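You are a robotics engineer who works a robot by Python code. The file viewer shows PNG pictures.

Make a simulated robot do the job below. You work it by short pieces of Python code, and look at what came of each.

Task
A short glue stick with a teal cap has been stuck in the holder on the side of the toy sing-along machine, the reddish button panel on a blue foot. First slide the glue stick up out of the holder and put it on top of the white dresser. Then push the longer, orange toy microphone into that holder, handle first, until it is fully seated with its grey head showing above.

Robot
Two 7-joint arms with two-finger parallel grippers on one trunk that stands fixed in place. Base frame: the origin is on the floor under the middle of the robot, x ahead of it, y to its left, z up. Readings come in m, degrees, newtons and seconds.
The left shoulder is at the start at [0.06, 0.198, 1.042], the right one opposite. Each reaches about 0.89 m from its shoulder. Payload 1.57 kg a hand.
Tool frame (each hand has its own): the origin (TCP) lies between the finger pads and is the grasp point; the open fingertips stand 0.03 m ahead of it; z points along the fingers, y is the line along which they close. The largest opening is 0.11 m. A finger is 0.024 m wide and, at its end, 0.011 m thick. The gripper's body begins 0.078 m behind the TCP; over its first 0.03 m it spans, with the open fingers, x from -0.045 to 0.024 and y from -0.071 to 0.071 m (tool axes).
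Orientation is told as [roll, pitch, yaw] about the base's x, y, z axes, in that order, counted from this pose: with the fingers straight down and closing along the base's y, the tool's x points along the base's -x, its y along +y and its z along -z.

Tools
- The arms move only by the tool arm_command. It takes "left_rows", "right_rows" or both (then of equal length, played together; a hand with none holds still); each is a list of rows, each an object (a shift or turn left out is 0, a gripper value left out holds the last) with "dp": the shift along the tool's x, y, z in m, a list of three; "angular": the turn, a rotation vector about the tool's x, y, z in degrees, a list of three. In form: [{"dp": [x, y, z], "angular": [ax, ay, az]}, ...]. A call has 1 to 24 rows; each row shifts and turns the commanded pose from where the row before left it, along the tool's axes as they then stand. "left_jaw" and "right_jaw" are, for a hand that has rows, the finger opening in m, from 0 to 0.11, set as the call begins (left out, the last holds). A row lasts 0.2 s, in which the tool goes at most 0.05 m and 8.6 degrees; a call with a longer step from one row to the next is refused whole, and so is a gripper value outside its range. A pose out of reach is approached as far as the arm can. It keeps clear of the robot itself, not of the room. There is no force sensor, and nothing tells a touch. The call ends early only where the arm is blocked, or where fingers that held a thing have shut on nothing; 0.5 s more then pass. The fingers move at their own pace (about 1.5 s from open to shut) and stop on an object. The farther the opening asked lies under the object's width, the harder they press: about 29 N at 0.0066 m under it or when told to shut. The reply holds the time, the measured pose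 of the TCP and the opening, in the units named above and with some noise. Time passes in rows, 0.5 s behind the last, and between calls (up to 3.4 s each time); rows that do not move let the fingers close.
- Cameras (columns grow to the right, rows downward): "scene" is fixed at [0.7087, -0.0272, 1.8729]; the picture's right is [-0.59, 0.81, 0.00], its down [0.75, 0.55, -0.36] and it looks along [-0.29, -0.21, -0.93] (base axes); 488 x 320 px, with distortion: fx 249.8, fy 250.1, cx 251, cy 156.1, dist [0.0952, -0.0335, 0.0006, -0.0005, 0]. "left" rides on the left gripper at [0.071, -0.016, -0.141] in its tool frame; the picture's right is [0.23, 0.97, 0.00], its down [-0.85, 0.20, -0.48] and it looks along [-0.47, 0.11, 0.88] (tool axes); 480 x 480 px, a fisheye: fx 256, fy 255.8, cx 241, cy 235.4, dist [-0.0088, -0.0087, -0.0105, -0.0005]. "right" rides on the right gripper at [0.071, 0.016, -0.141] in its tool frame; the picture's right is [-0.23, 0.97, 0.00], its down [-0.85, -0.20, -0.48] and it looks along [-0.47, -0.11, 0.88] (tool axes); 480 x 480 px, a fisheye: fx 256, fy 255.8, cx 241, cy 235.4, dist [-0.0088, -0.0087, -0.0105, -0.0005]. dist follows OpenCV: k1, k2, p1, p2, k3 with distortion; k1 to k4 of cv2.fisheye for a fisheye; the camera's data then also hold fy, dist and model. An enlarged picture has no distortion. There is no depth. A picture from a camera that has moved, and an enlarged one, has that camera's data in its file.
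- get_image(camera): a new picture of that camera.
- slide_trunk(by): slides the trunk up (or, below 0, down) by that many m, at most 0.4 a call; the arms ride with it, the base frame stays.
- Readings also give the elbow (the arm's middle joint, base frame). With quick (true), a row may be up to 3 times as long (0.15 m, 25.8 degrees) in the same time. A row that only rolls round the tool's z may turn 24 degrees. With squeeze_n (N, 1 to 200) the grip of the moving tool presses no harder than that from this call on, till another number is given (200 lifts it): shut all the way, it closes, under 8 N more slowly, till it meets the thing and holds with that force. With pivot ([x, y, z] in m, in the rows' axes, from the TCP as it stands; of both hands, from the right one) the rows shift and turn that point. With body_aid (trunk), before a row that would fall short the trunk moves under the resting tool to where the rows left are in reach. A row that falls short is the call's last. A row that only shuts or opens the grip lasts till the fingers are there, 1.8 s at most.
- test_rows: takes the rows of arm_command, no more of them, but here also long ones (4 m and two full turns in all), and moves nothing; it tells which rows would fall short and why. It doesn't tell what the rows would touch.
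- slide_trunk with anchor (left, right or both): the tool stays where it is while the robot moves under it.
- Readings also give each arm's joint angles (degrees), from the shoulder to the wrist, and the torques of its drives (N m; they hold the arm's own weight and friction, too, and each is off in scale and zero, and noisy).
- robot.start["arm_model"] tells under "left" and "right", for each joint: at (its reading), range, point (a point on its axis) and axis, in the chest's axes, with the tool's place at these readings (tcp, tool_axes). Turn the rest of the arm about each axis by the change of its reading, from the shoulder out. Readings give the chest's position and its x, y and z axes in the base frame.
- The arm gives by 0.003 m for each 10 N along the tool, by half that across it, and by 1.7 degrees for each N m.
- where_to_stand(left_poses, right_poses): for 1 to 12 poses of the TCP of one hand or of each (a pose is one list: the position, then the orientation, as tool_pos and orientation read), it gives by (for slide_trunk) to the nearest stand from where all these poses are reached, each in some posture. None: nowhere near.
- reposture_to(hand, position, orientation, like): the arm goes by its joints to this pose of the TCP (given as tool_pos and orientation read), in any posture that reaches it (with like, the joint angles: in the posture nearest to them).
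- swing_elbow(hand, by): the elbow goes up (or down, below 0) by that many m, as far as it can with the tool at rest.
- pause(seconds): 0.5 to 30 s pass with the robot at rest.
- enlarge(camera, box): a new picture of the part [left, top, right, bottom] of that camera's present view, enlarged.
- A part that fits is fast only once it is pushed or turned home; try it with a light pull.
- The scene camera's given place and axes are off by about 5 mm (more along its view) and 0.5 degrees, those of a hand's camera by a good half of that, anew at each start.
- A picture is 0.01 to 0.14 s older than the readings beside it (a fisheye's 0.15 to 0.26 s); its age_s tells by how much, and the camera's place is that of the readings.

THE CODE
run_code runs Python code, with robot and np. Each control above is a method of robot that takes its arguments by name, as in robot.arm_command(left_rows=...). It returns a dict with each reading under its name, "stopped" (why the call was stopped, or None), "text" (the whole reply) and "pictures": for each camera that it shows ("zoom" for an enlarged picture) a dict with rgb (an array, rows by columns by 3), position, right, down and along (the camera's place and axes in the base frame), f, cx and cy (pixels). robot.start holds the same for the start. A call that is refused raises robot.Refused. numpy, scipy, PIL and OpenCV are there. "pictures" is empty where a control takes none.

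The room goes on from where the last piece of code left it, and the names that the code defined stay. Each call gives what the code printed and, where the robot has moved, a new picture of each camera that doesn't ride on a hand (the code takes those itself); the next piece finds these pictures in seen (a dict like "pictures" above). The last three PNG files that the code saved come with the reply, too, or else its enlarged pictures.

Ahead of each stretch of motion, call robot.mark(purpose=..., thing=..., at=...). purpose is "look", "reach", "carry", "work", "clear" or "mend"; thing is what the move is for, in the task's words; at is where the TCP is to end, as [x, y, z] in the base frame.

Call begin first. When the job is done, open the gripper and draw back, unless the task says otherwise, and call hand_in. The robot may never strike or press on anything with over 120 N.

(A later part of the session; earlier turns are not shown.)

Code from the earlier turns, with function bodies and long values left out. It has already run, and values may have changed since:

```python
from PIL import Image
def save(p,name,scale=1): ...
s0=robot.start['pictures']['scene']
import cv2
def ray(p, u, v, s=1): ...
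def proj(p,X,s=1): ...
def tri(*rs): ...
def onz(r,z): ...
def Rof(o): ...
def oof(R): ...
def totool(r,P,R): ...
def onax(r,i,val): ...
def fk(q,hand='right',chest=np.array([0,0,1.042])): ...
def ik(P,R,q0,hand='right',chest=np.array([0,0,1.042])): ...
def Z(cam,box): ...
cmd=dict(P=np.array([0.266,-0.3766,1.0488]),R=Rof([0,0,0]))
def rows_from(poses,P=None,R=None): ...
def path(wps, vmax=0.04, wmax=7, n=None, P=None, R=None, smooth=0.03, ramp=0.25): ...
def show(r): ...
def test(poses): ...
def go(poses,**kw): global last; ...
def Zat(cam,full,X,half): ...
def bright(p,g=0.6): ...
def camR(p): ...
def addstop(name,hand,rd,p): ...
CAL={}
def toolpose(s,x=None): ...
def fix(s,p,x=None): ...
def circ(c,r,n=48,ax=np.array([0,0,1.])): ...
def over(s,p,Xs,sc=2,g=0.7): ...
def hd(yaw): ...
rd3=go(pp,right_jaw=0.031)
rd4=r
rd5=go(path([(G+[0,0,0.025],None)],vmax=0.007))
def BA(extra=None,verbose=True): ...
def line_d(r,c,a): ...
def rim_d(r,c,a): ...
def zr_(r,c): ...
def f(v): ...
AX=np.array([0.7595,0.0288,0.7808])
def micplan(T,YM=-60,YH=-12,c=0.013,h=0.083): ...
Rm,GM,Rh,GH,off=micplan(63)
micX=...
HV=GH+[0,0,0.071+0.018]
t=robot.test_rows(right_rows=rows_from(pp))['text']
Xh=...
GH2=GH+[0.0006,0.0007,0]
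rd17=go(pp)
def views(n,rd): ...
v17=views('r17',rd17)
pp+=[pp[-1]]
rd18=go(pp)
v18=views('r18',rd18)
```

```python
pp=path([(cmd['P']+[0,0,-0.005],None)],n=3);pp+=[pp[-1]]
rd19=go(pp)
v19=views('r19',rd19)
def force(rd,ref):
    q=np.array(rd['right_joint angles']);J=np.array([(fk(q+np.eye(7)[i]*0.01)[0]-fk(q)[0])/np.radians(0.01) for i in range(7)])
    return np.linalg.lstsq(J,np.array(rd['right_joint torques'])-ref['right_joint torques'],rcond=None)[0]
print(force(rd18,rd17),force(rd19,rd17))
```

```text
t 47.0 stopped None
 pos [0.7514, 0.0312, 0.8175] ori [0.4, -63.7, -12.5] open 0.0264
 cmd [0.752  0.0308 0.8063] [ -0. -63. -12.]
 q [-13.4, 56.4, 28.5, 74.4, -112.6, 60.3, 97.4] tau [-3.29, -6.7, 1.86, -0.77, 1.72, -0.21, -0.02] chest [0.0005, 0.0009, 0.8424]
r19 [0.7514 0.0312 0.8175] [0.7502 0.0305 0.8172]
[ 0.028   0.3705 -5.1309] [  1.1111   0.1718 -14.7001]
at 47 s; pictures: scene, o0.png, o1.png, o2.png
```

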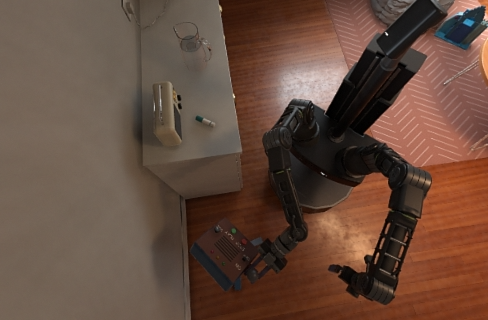

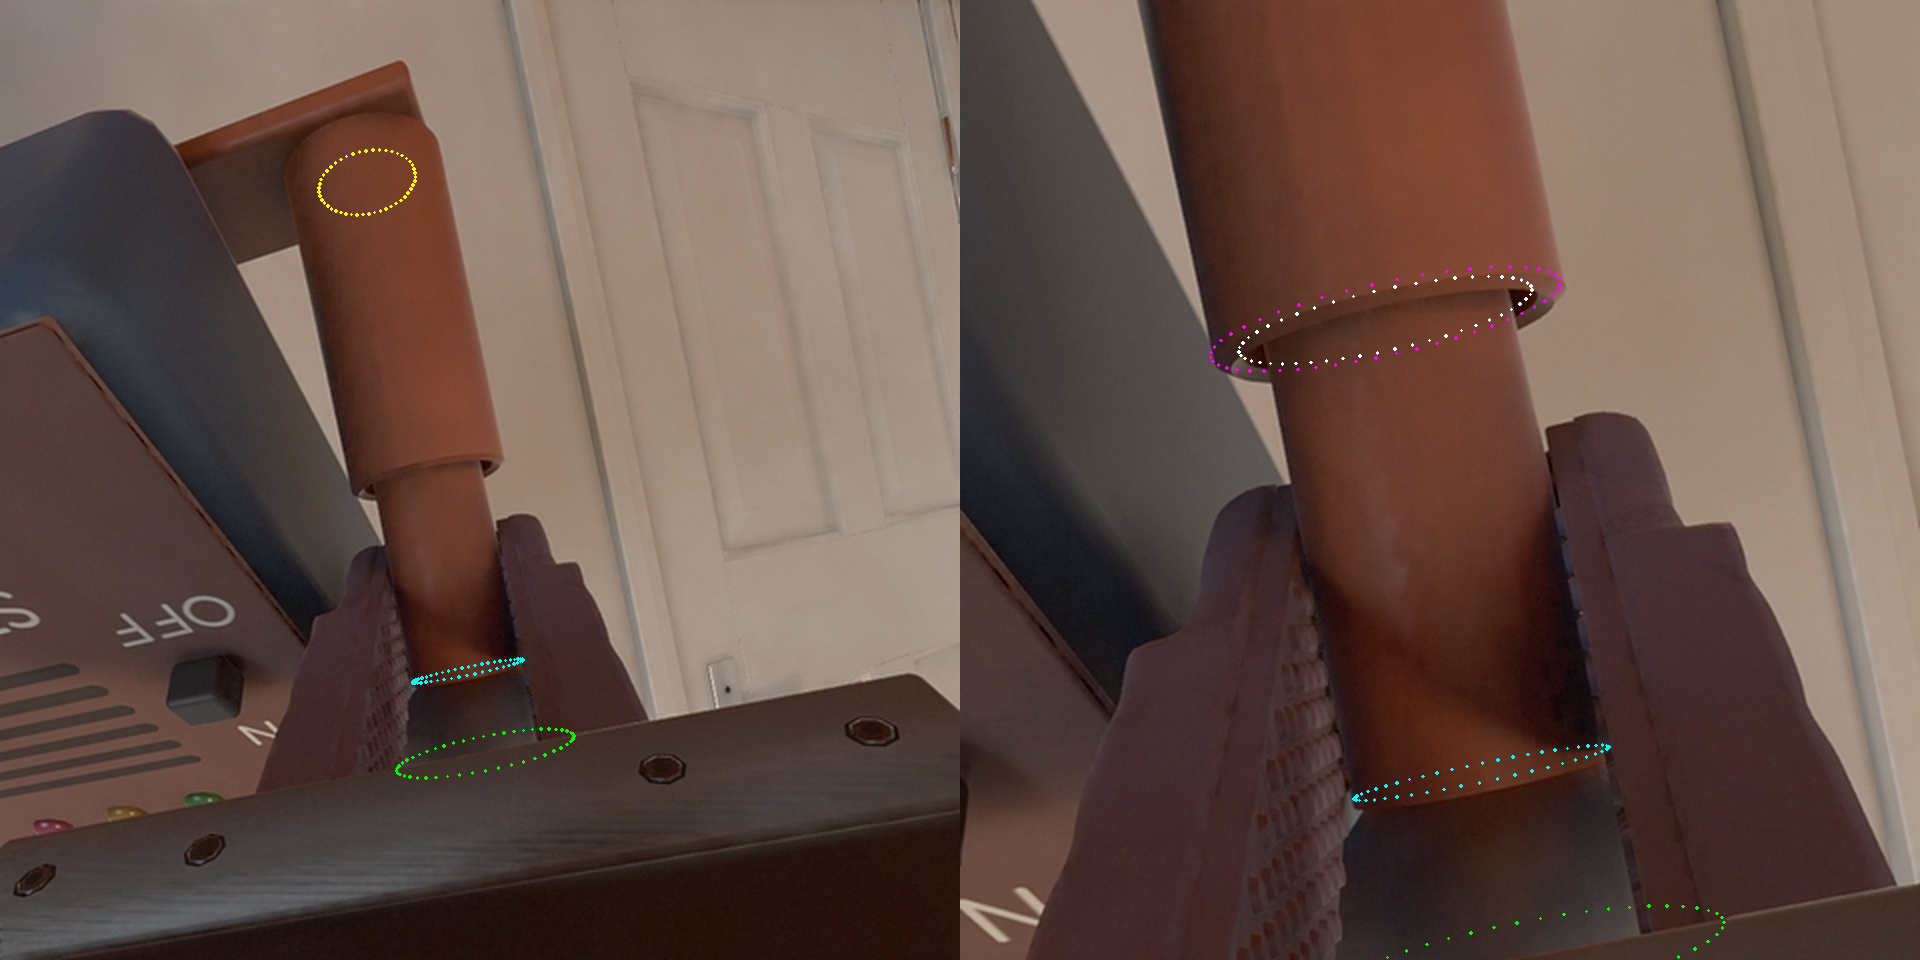

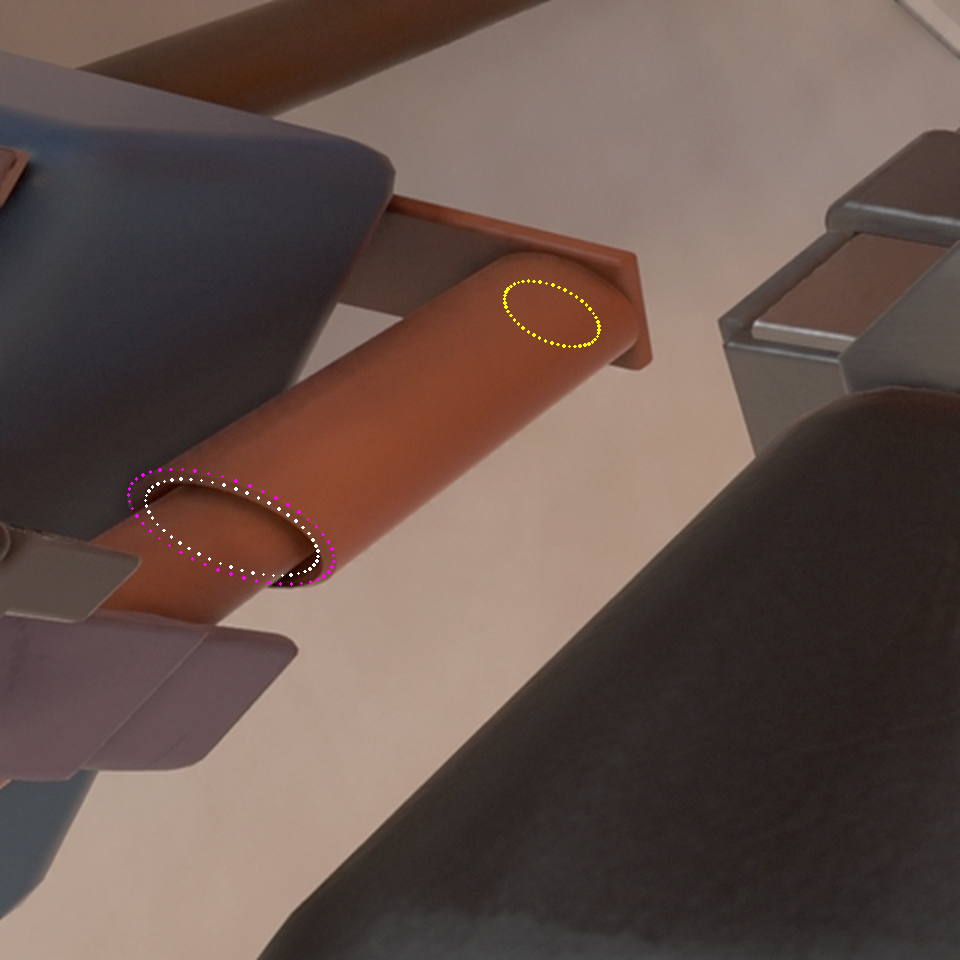

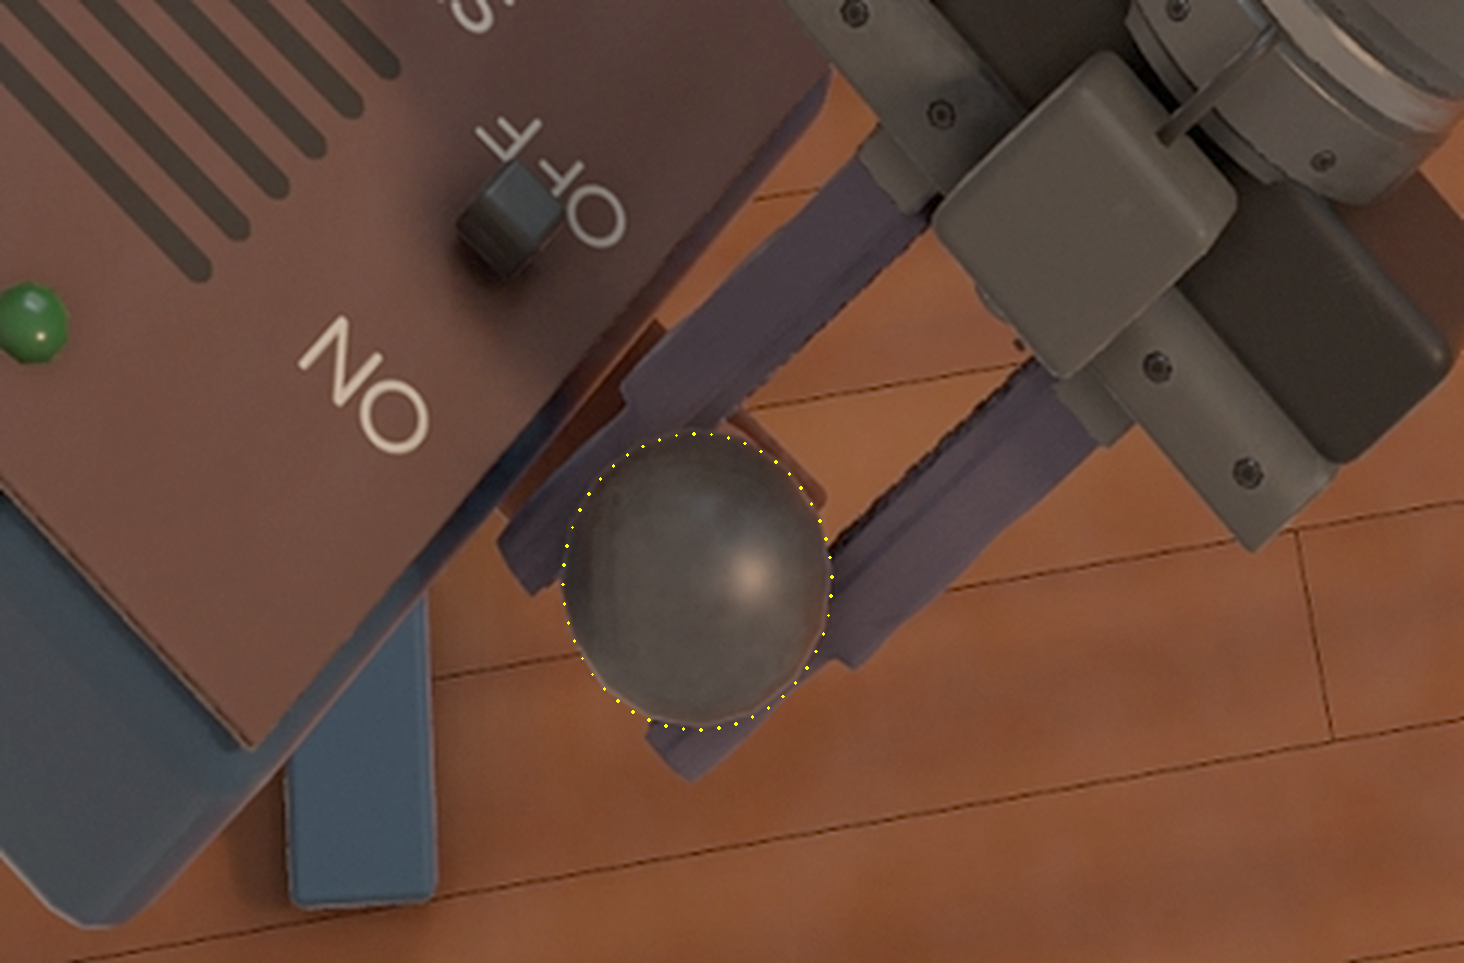

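```python
pp=path([(np.r_[cmd['P'][:2],0.8155],None)],n=3);pp+=[pp[-1]]
rd20=go(pp)
v20=views('r20',rd20)
print(force(rd20,rd17))
def shift(a,b,box):
    g=lambda p:cv2.cvtColor(p['rgb'],cv2.COLOR_RGB2GRAY).astype(np.float32)
    A=cv2.resize(g(a),None,fx=4,fy=4,interpolation=cv2.INTER_CUBIC);B=cv2.resize(g(b),None,fx=4,fy=4,interpolation=cv2.INTER_CUBIC)
    x0,y0,x1,y1=[4*k for k in box];m=cv2.matchTemplate(B,A[y0:y1,x0:x1],cv2.TM_CCOEFF_NORMED);l=cv2.minMaxLoc(m)[3]
    return (l[0]-x0)/4,(l[1]-y0)/4
for v in (v17,v18,v20): print(np.array(shift(v19[1],v[1],(115,125,310,198)))/4.7,'mm')
```

```text
t 47.9 stopped None
 pos [0.7532, 0.0308, 0.8171] ori [0.1, -63.3, -12.0] open 0.0264
 cmd [0.752  0.0308 0.8155] [ -0. -63. -12.]
 q [-13.5, 56.3, 28.6, 74.0, -111.8, 60.2, 96.4] tau [-6.49, -16.43, 4.89, -4.83, -1.18, 0.2, -0.04] chest [0.0021, 0.0025, 0.8417]
r20 [0.7532 0.0308 0.8171] [0.7525 0.0303 0.8184]
[-1.6301 -0.4669 -0.4978]
[-1.1702 -3.3511] mm
[-0.1064 -0.0532] mm
[-0.2128 -0.1596] mm
at 48 s; pictures: scene, o0.png, o1.png, o2.png
```

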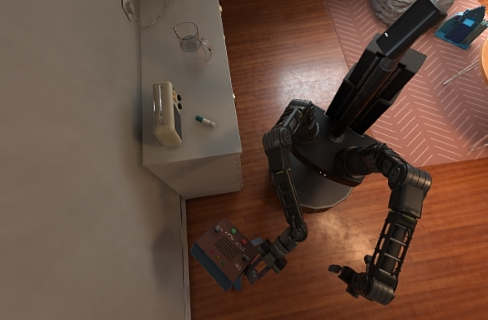

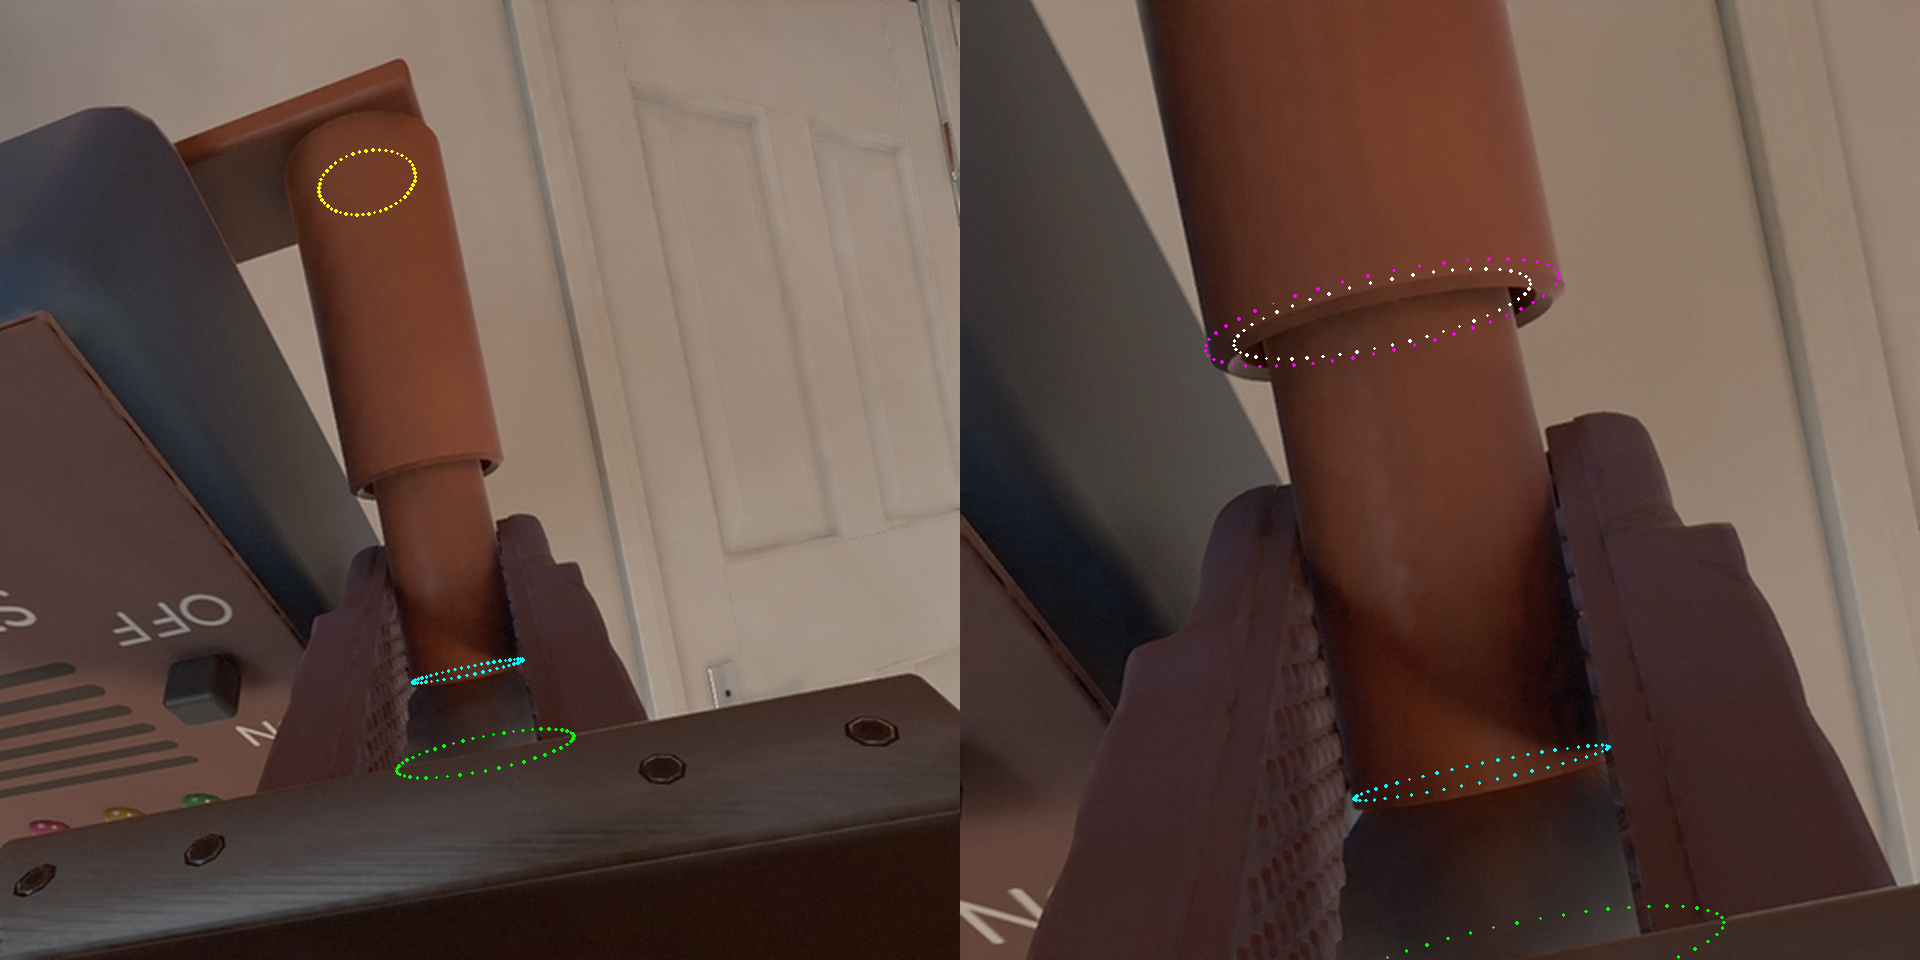

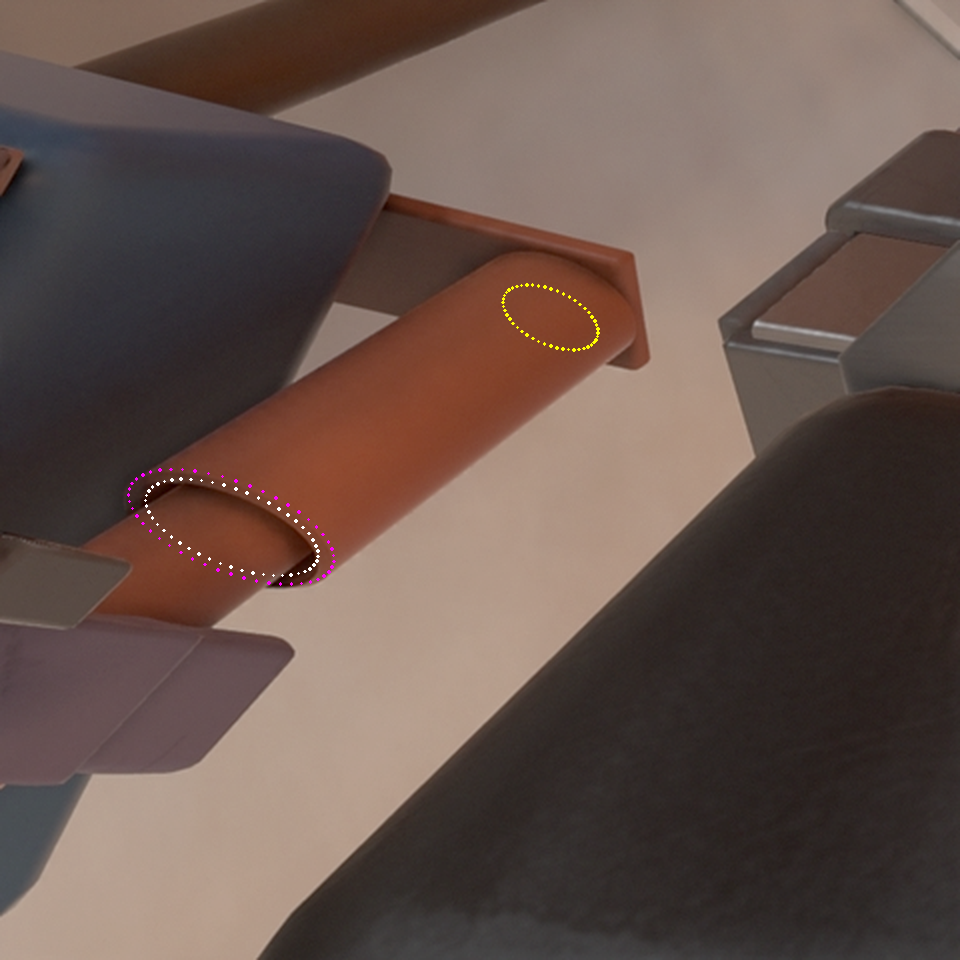

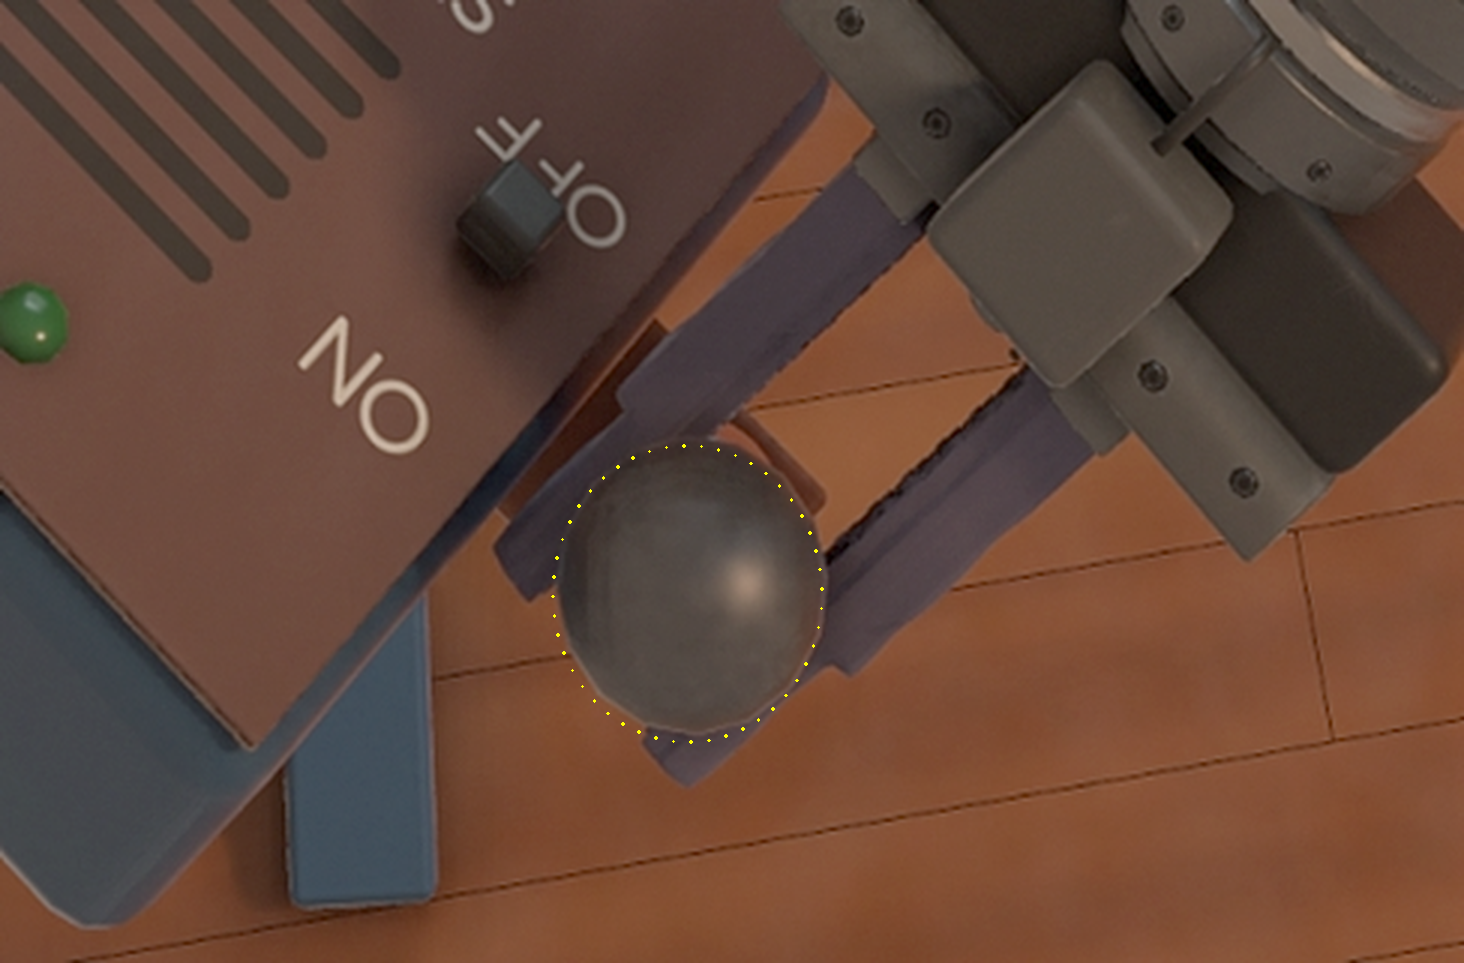

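```python
pp=path([(np.r_[cmd['P'][:2],0.8177],None)],n=2);pp+=[pp[-1]]
rd21=go(pp)
v21=views('r21',rd21)
print(force(rd21,rd17),force(rd21,rd20))
print(np.array(shift(v19[1],v21[1],(115,125,310,198)))/4.7,'mm')
```

```text
t 48.8 stopped None
 pos [0.752, 0.0304, 0.82] ori [0.0, -63.2, -11.9] open 0.0264
 cmd [0.752  0.0308 0.8177] [ -0. -63. -12.]
 q [-13.6, 56.2, 28.7, 73.8, -111.5, 60.3, 96.0] tau [-6.96, -17.27, 5.35, -5.52, -1.23, 0.18, -0.07] chest [0.0021, 0.0024, 0.8419]
r21 [0.752  0.0304 0.82  ] [0.7523 0.0309 0.8194]
[-1.1903 -0.0858  0.8598] [0.4323 0.379  1.3637]
[-0.5851 -2.0213] mm
at 49 s; pictures: scene, o0.png, o1.png, o2.png
```

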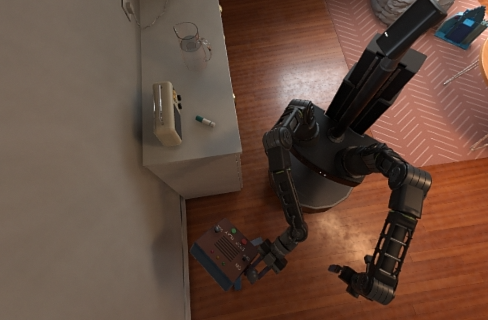

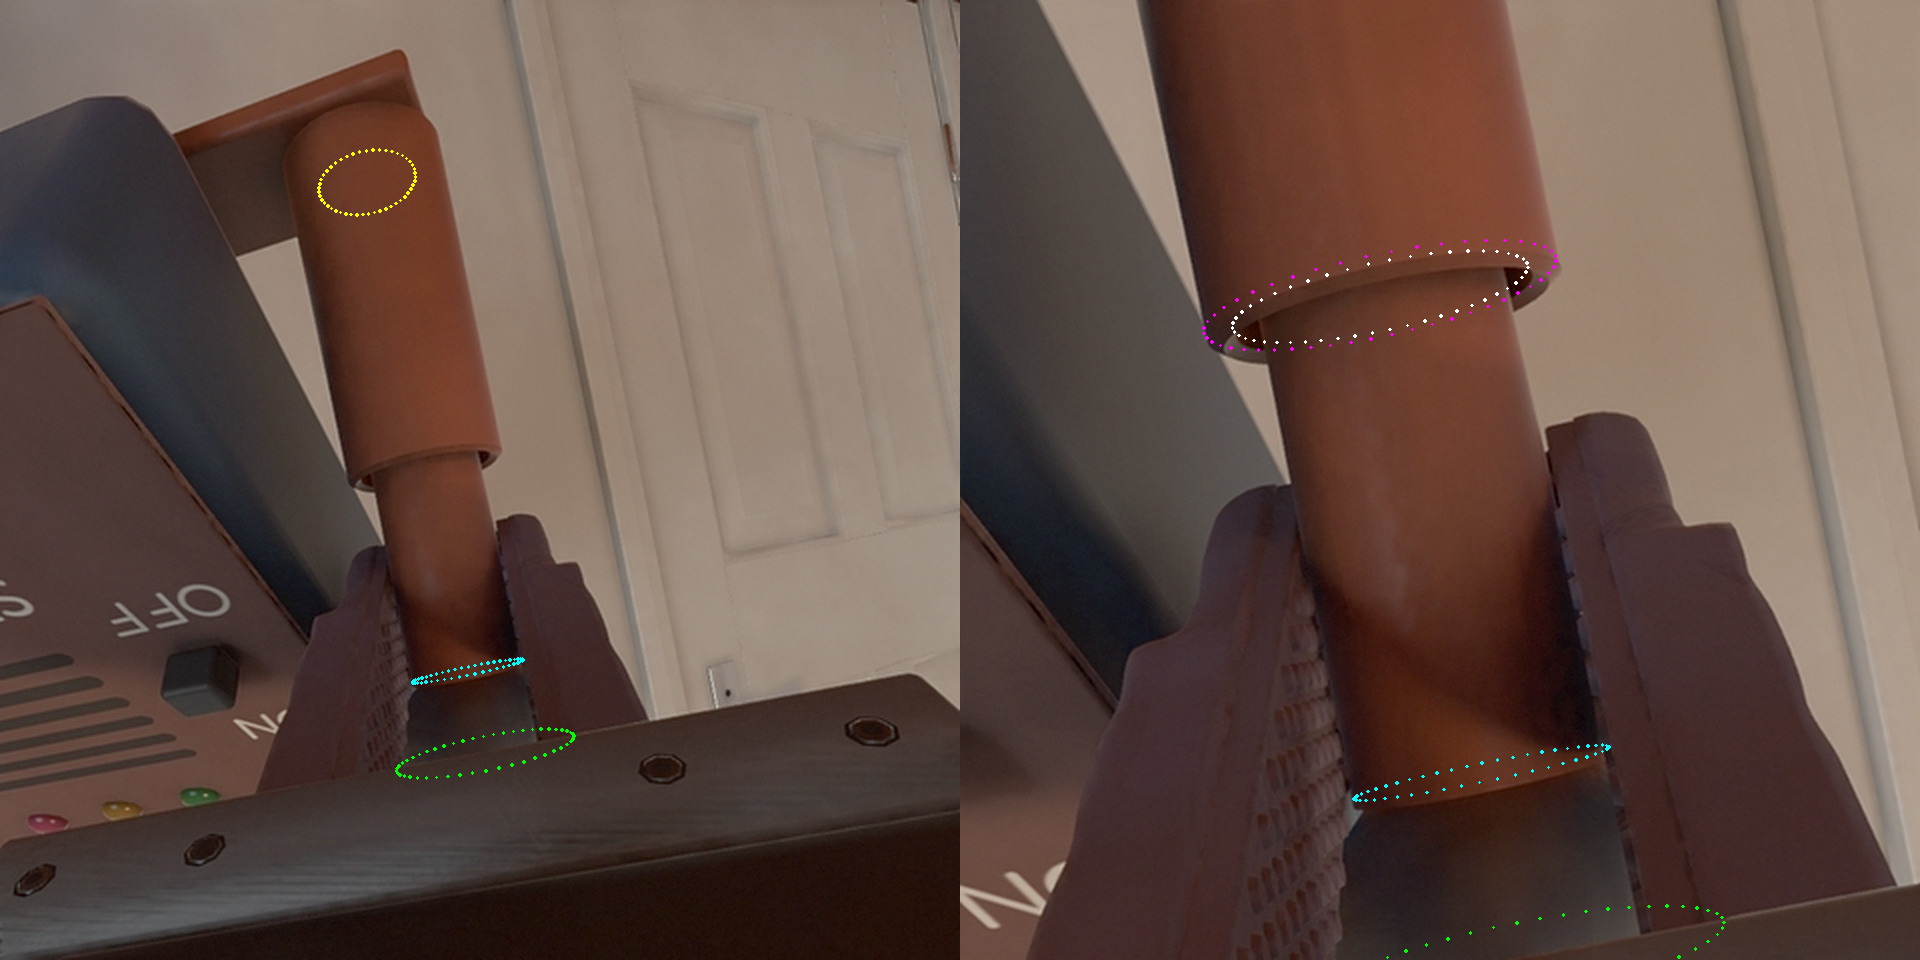

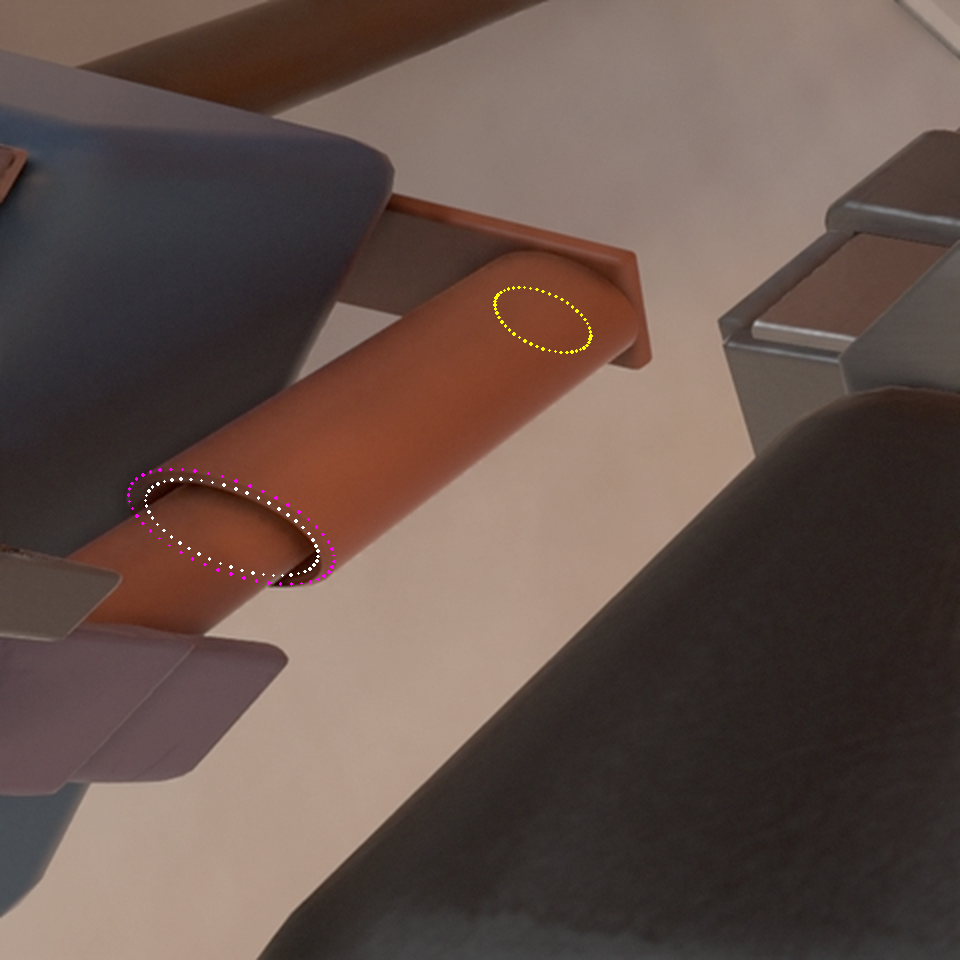

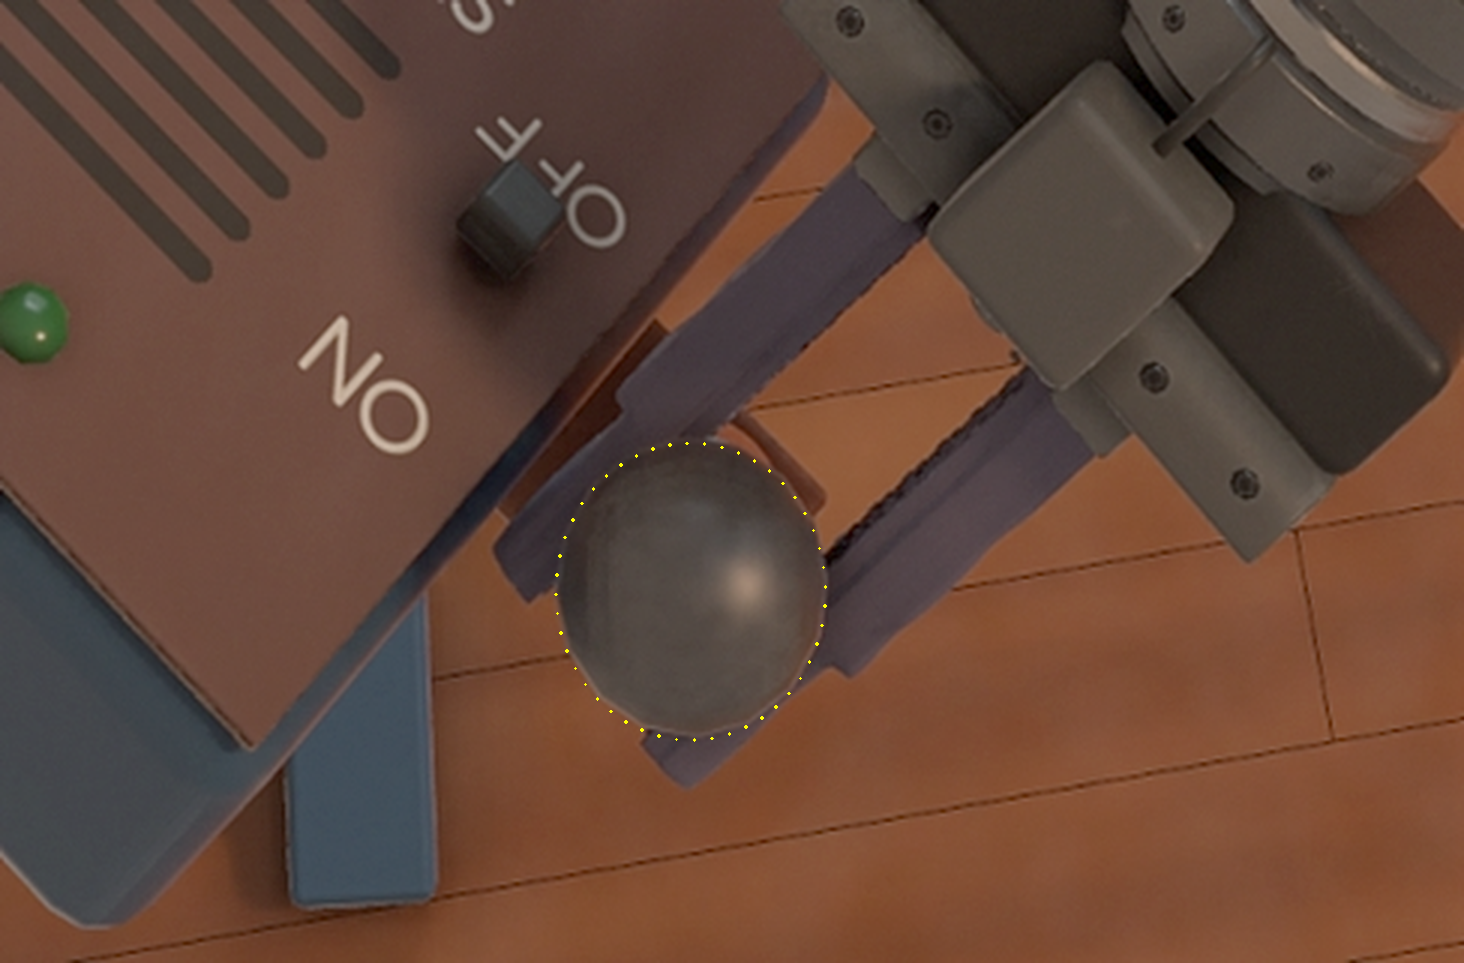

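```python
sg=Zat('scene',fix('s',s0),[0.357,-0.54,0.812],13)
save(bright(sg),'sa.png',3)
# depth of the microphone at the stop, from the rim seen in the hand camera
P,R=toolpose('r19');pf=fix('r19',v19[1])
o,d=ray(pf,1388-960,329,2);t=((AX-o)[:2]@d[:2])/(d[:2]@d[:2]);zrim=(o+t*d)[2]
o,d=ray(pf,1487-960,783,2);t=((AX-o)[:2]@d[:2])/(d[:2]@d[:2]);zneck=(o+t*d)[2]
print('rim',zrim,'neck',zneck,'bottom',(P+R@off)[2],'depth',zrim-(P+R@off)[2])
print('stick protrusion',CAL['Xcap'][2]-CAL['Xrim'][2],'tube outside height',CAL['Xrim'][2]-CAL['Xplate'][2])
print(force(rd5,rd4),force(rd4,rd3))
```

```text
rim 0.7814721793736326 neck 0.830473462326146 bottom 0.7101609395743488 depth 0.07131123979928378
stick protrusion 0.024526413076164877 tube outside height 0.07504765706524685
[-0.6419 -0.2267  0.8281] [-0.0726 -0.0715  0.0822]
at 49 s; pictures: sa.png
```

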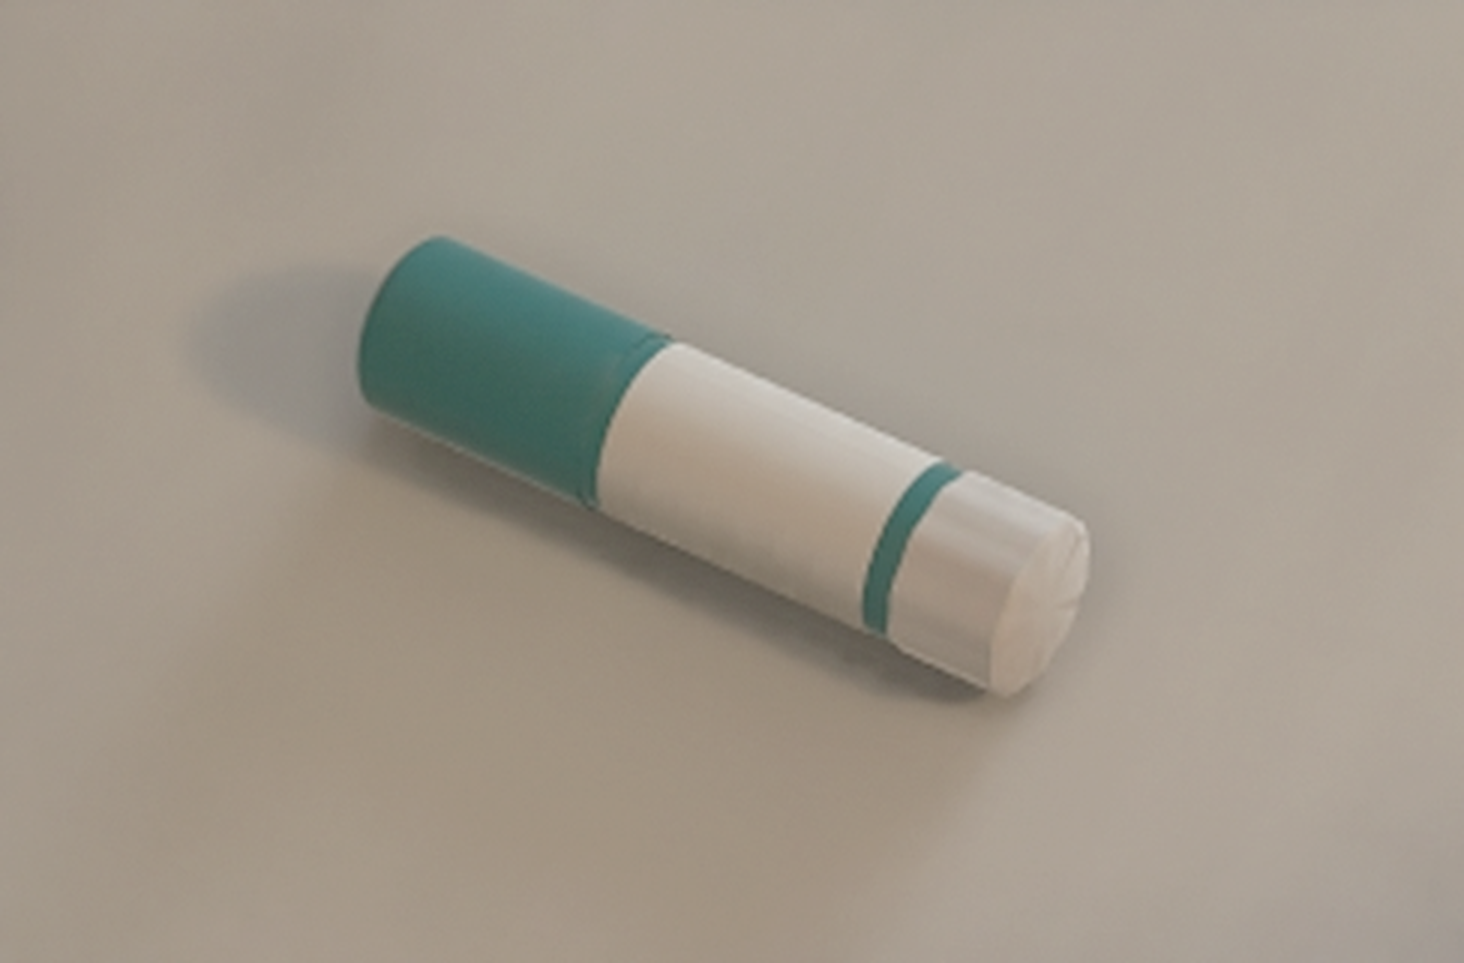

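```python
ps=fix('s',sg)
a=onz(ray(ps,1039,606,3),0.8125);b=onz(ray(ps,406,318,3),0.8125)
L=np.linalg.norm(a-b);print(a,b,L,'stick depth',L-0.0245)
ax=(b-a)/L
over('s',sg,[circ(a,0.012,ax=ax),circ(b,0.011,ax=ax)],sc=3).save('sa.png')
```

```text
[ 0.3496 -0.4946  0.8125] [ 0.3656 -0.588   0.8125] 0.09475280863507166 stick depth 0.07025280863507166
at 49 s; pictures: sa.png
```

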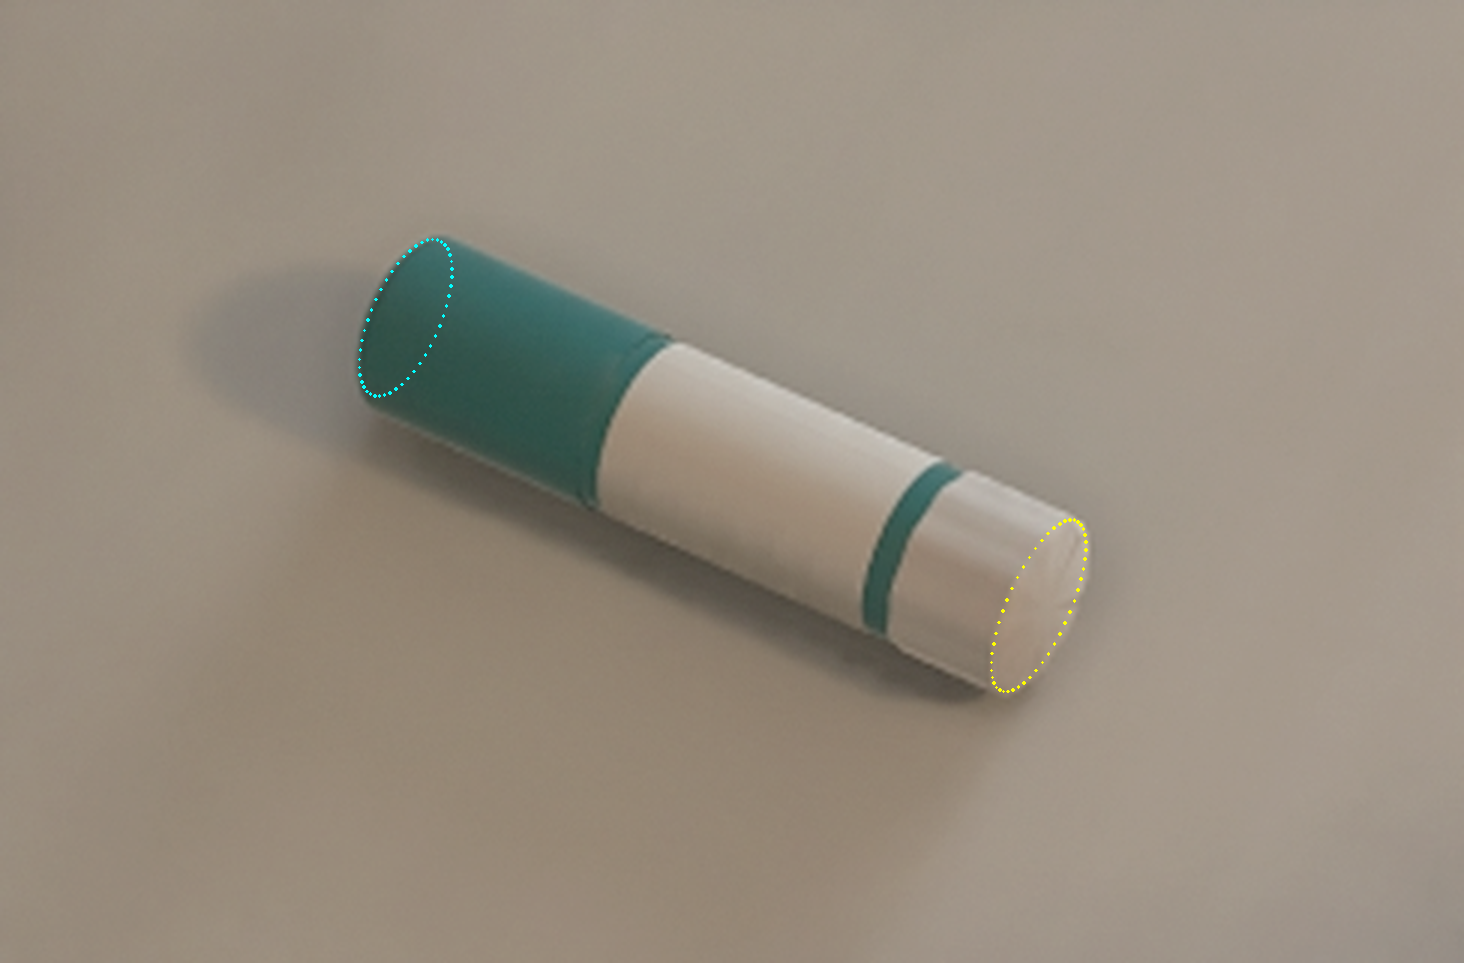

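```python
xy=np.array([0.7518,0.0307])
robot.mark(purpose='work',thing='toy microphone',at=[xy[0],xy[1],0.817])
up=path([(np.r_[xy,0.892],None)],vmax=0.02)
dn=path([(np.r_[xy,0.818],None)],vmax=0.017,P=up[-1][0],R=up[-1][1])
pr=[(np.r_[xy,z],cmd['R']) for z in (0.814,0.810,0.806,0.803,0.801,0.801)]
rd22=go(up+dn+pr)
v22=views('r22',rd22)
print(force(rd22,rd17))
print(np.array(shift(v19[1],v22[1],(115,125,310,198)))/4.7,'mm')
```

```text
t 52.3 stopped None
 pos [0.7529, 0.0302, 0.8176] ori [0.4, -64.4, -12.3] open 0.0264
 cmd [0.7518 0.0307 0.801 ] [ -0. -63. -12.]
 q [-13.8, 56.4, 27.7, 74.5, -113.0, 60.0, 98.1] tau [-1.48, -1.77, 0.59, 2.54, 3.53, -0.61, 0.05] chest [0.0003, -0.0001, 0.8431]
r22 [0.7529 0.0302 0.8176] [0.7505 0.03   0.8174]
[ -1.3494  -0.5239 -22.0232]
[ 0.4255 -0.1596] mm
at 52 s; pictures: scene, o0.png, o1.png, o2.png
```

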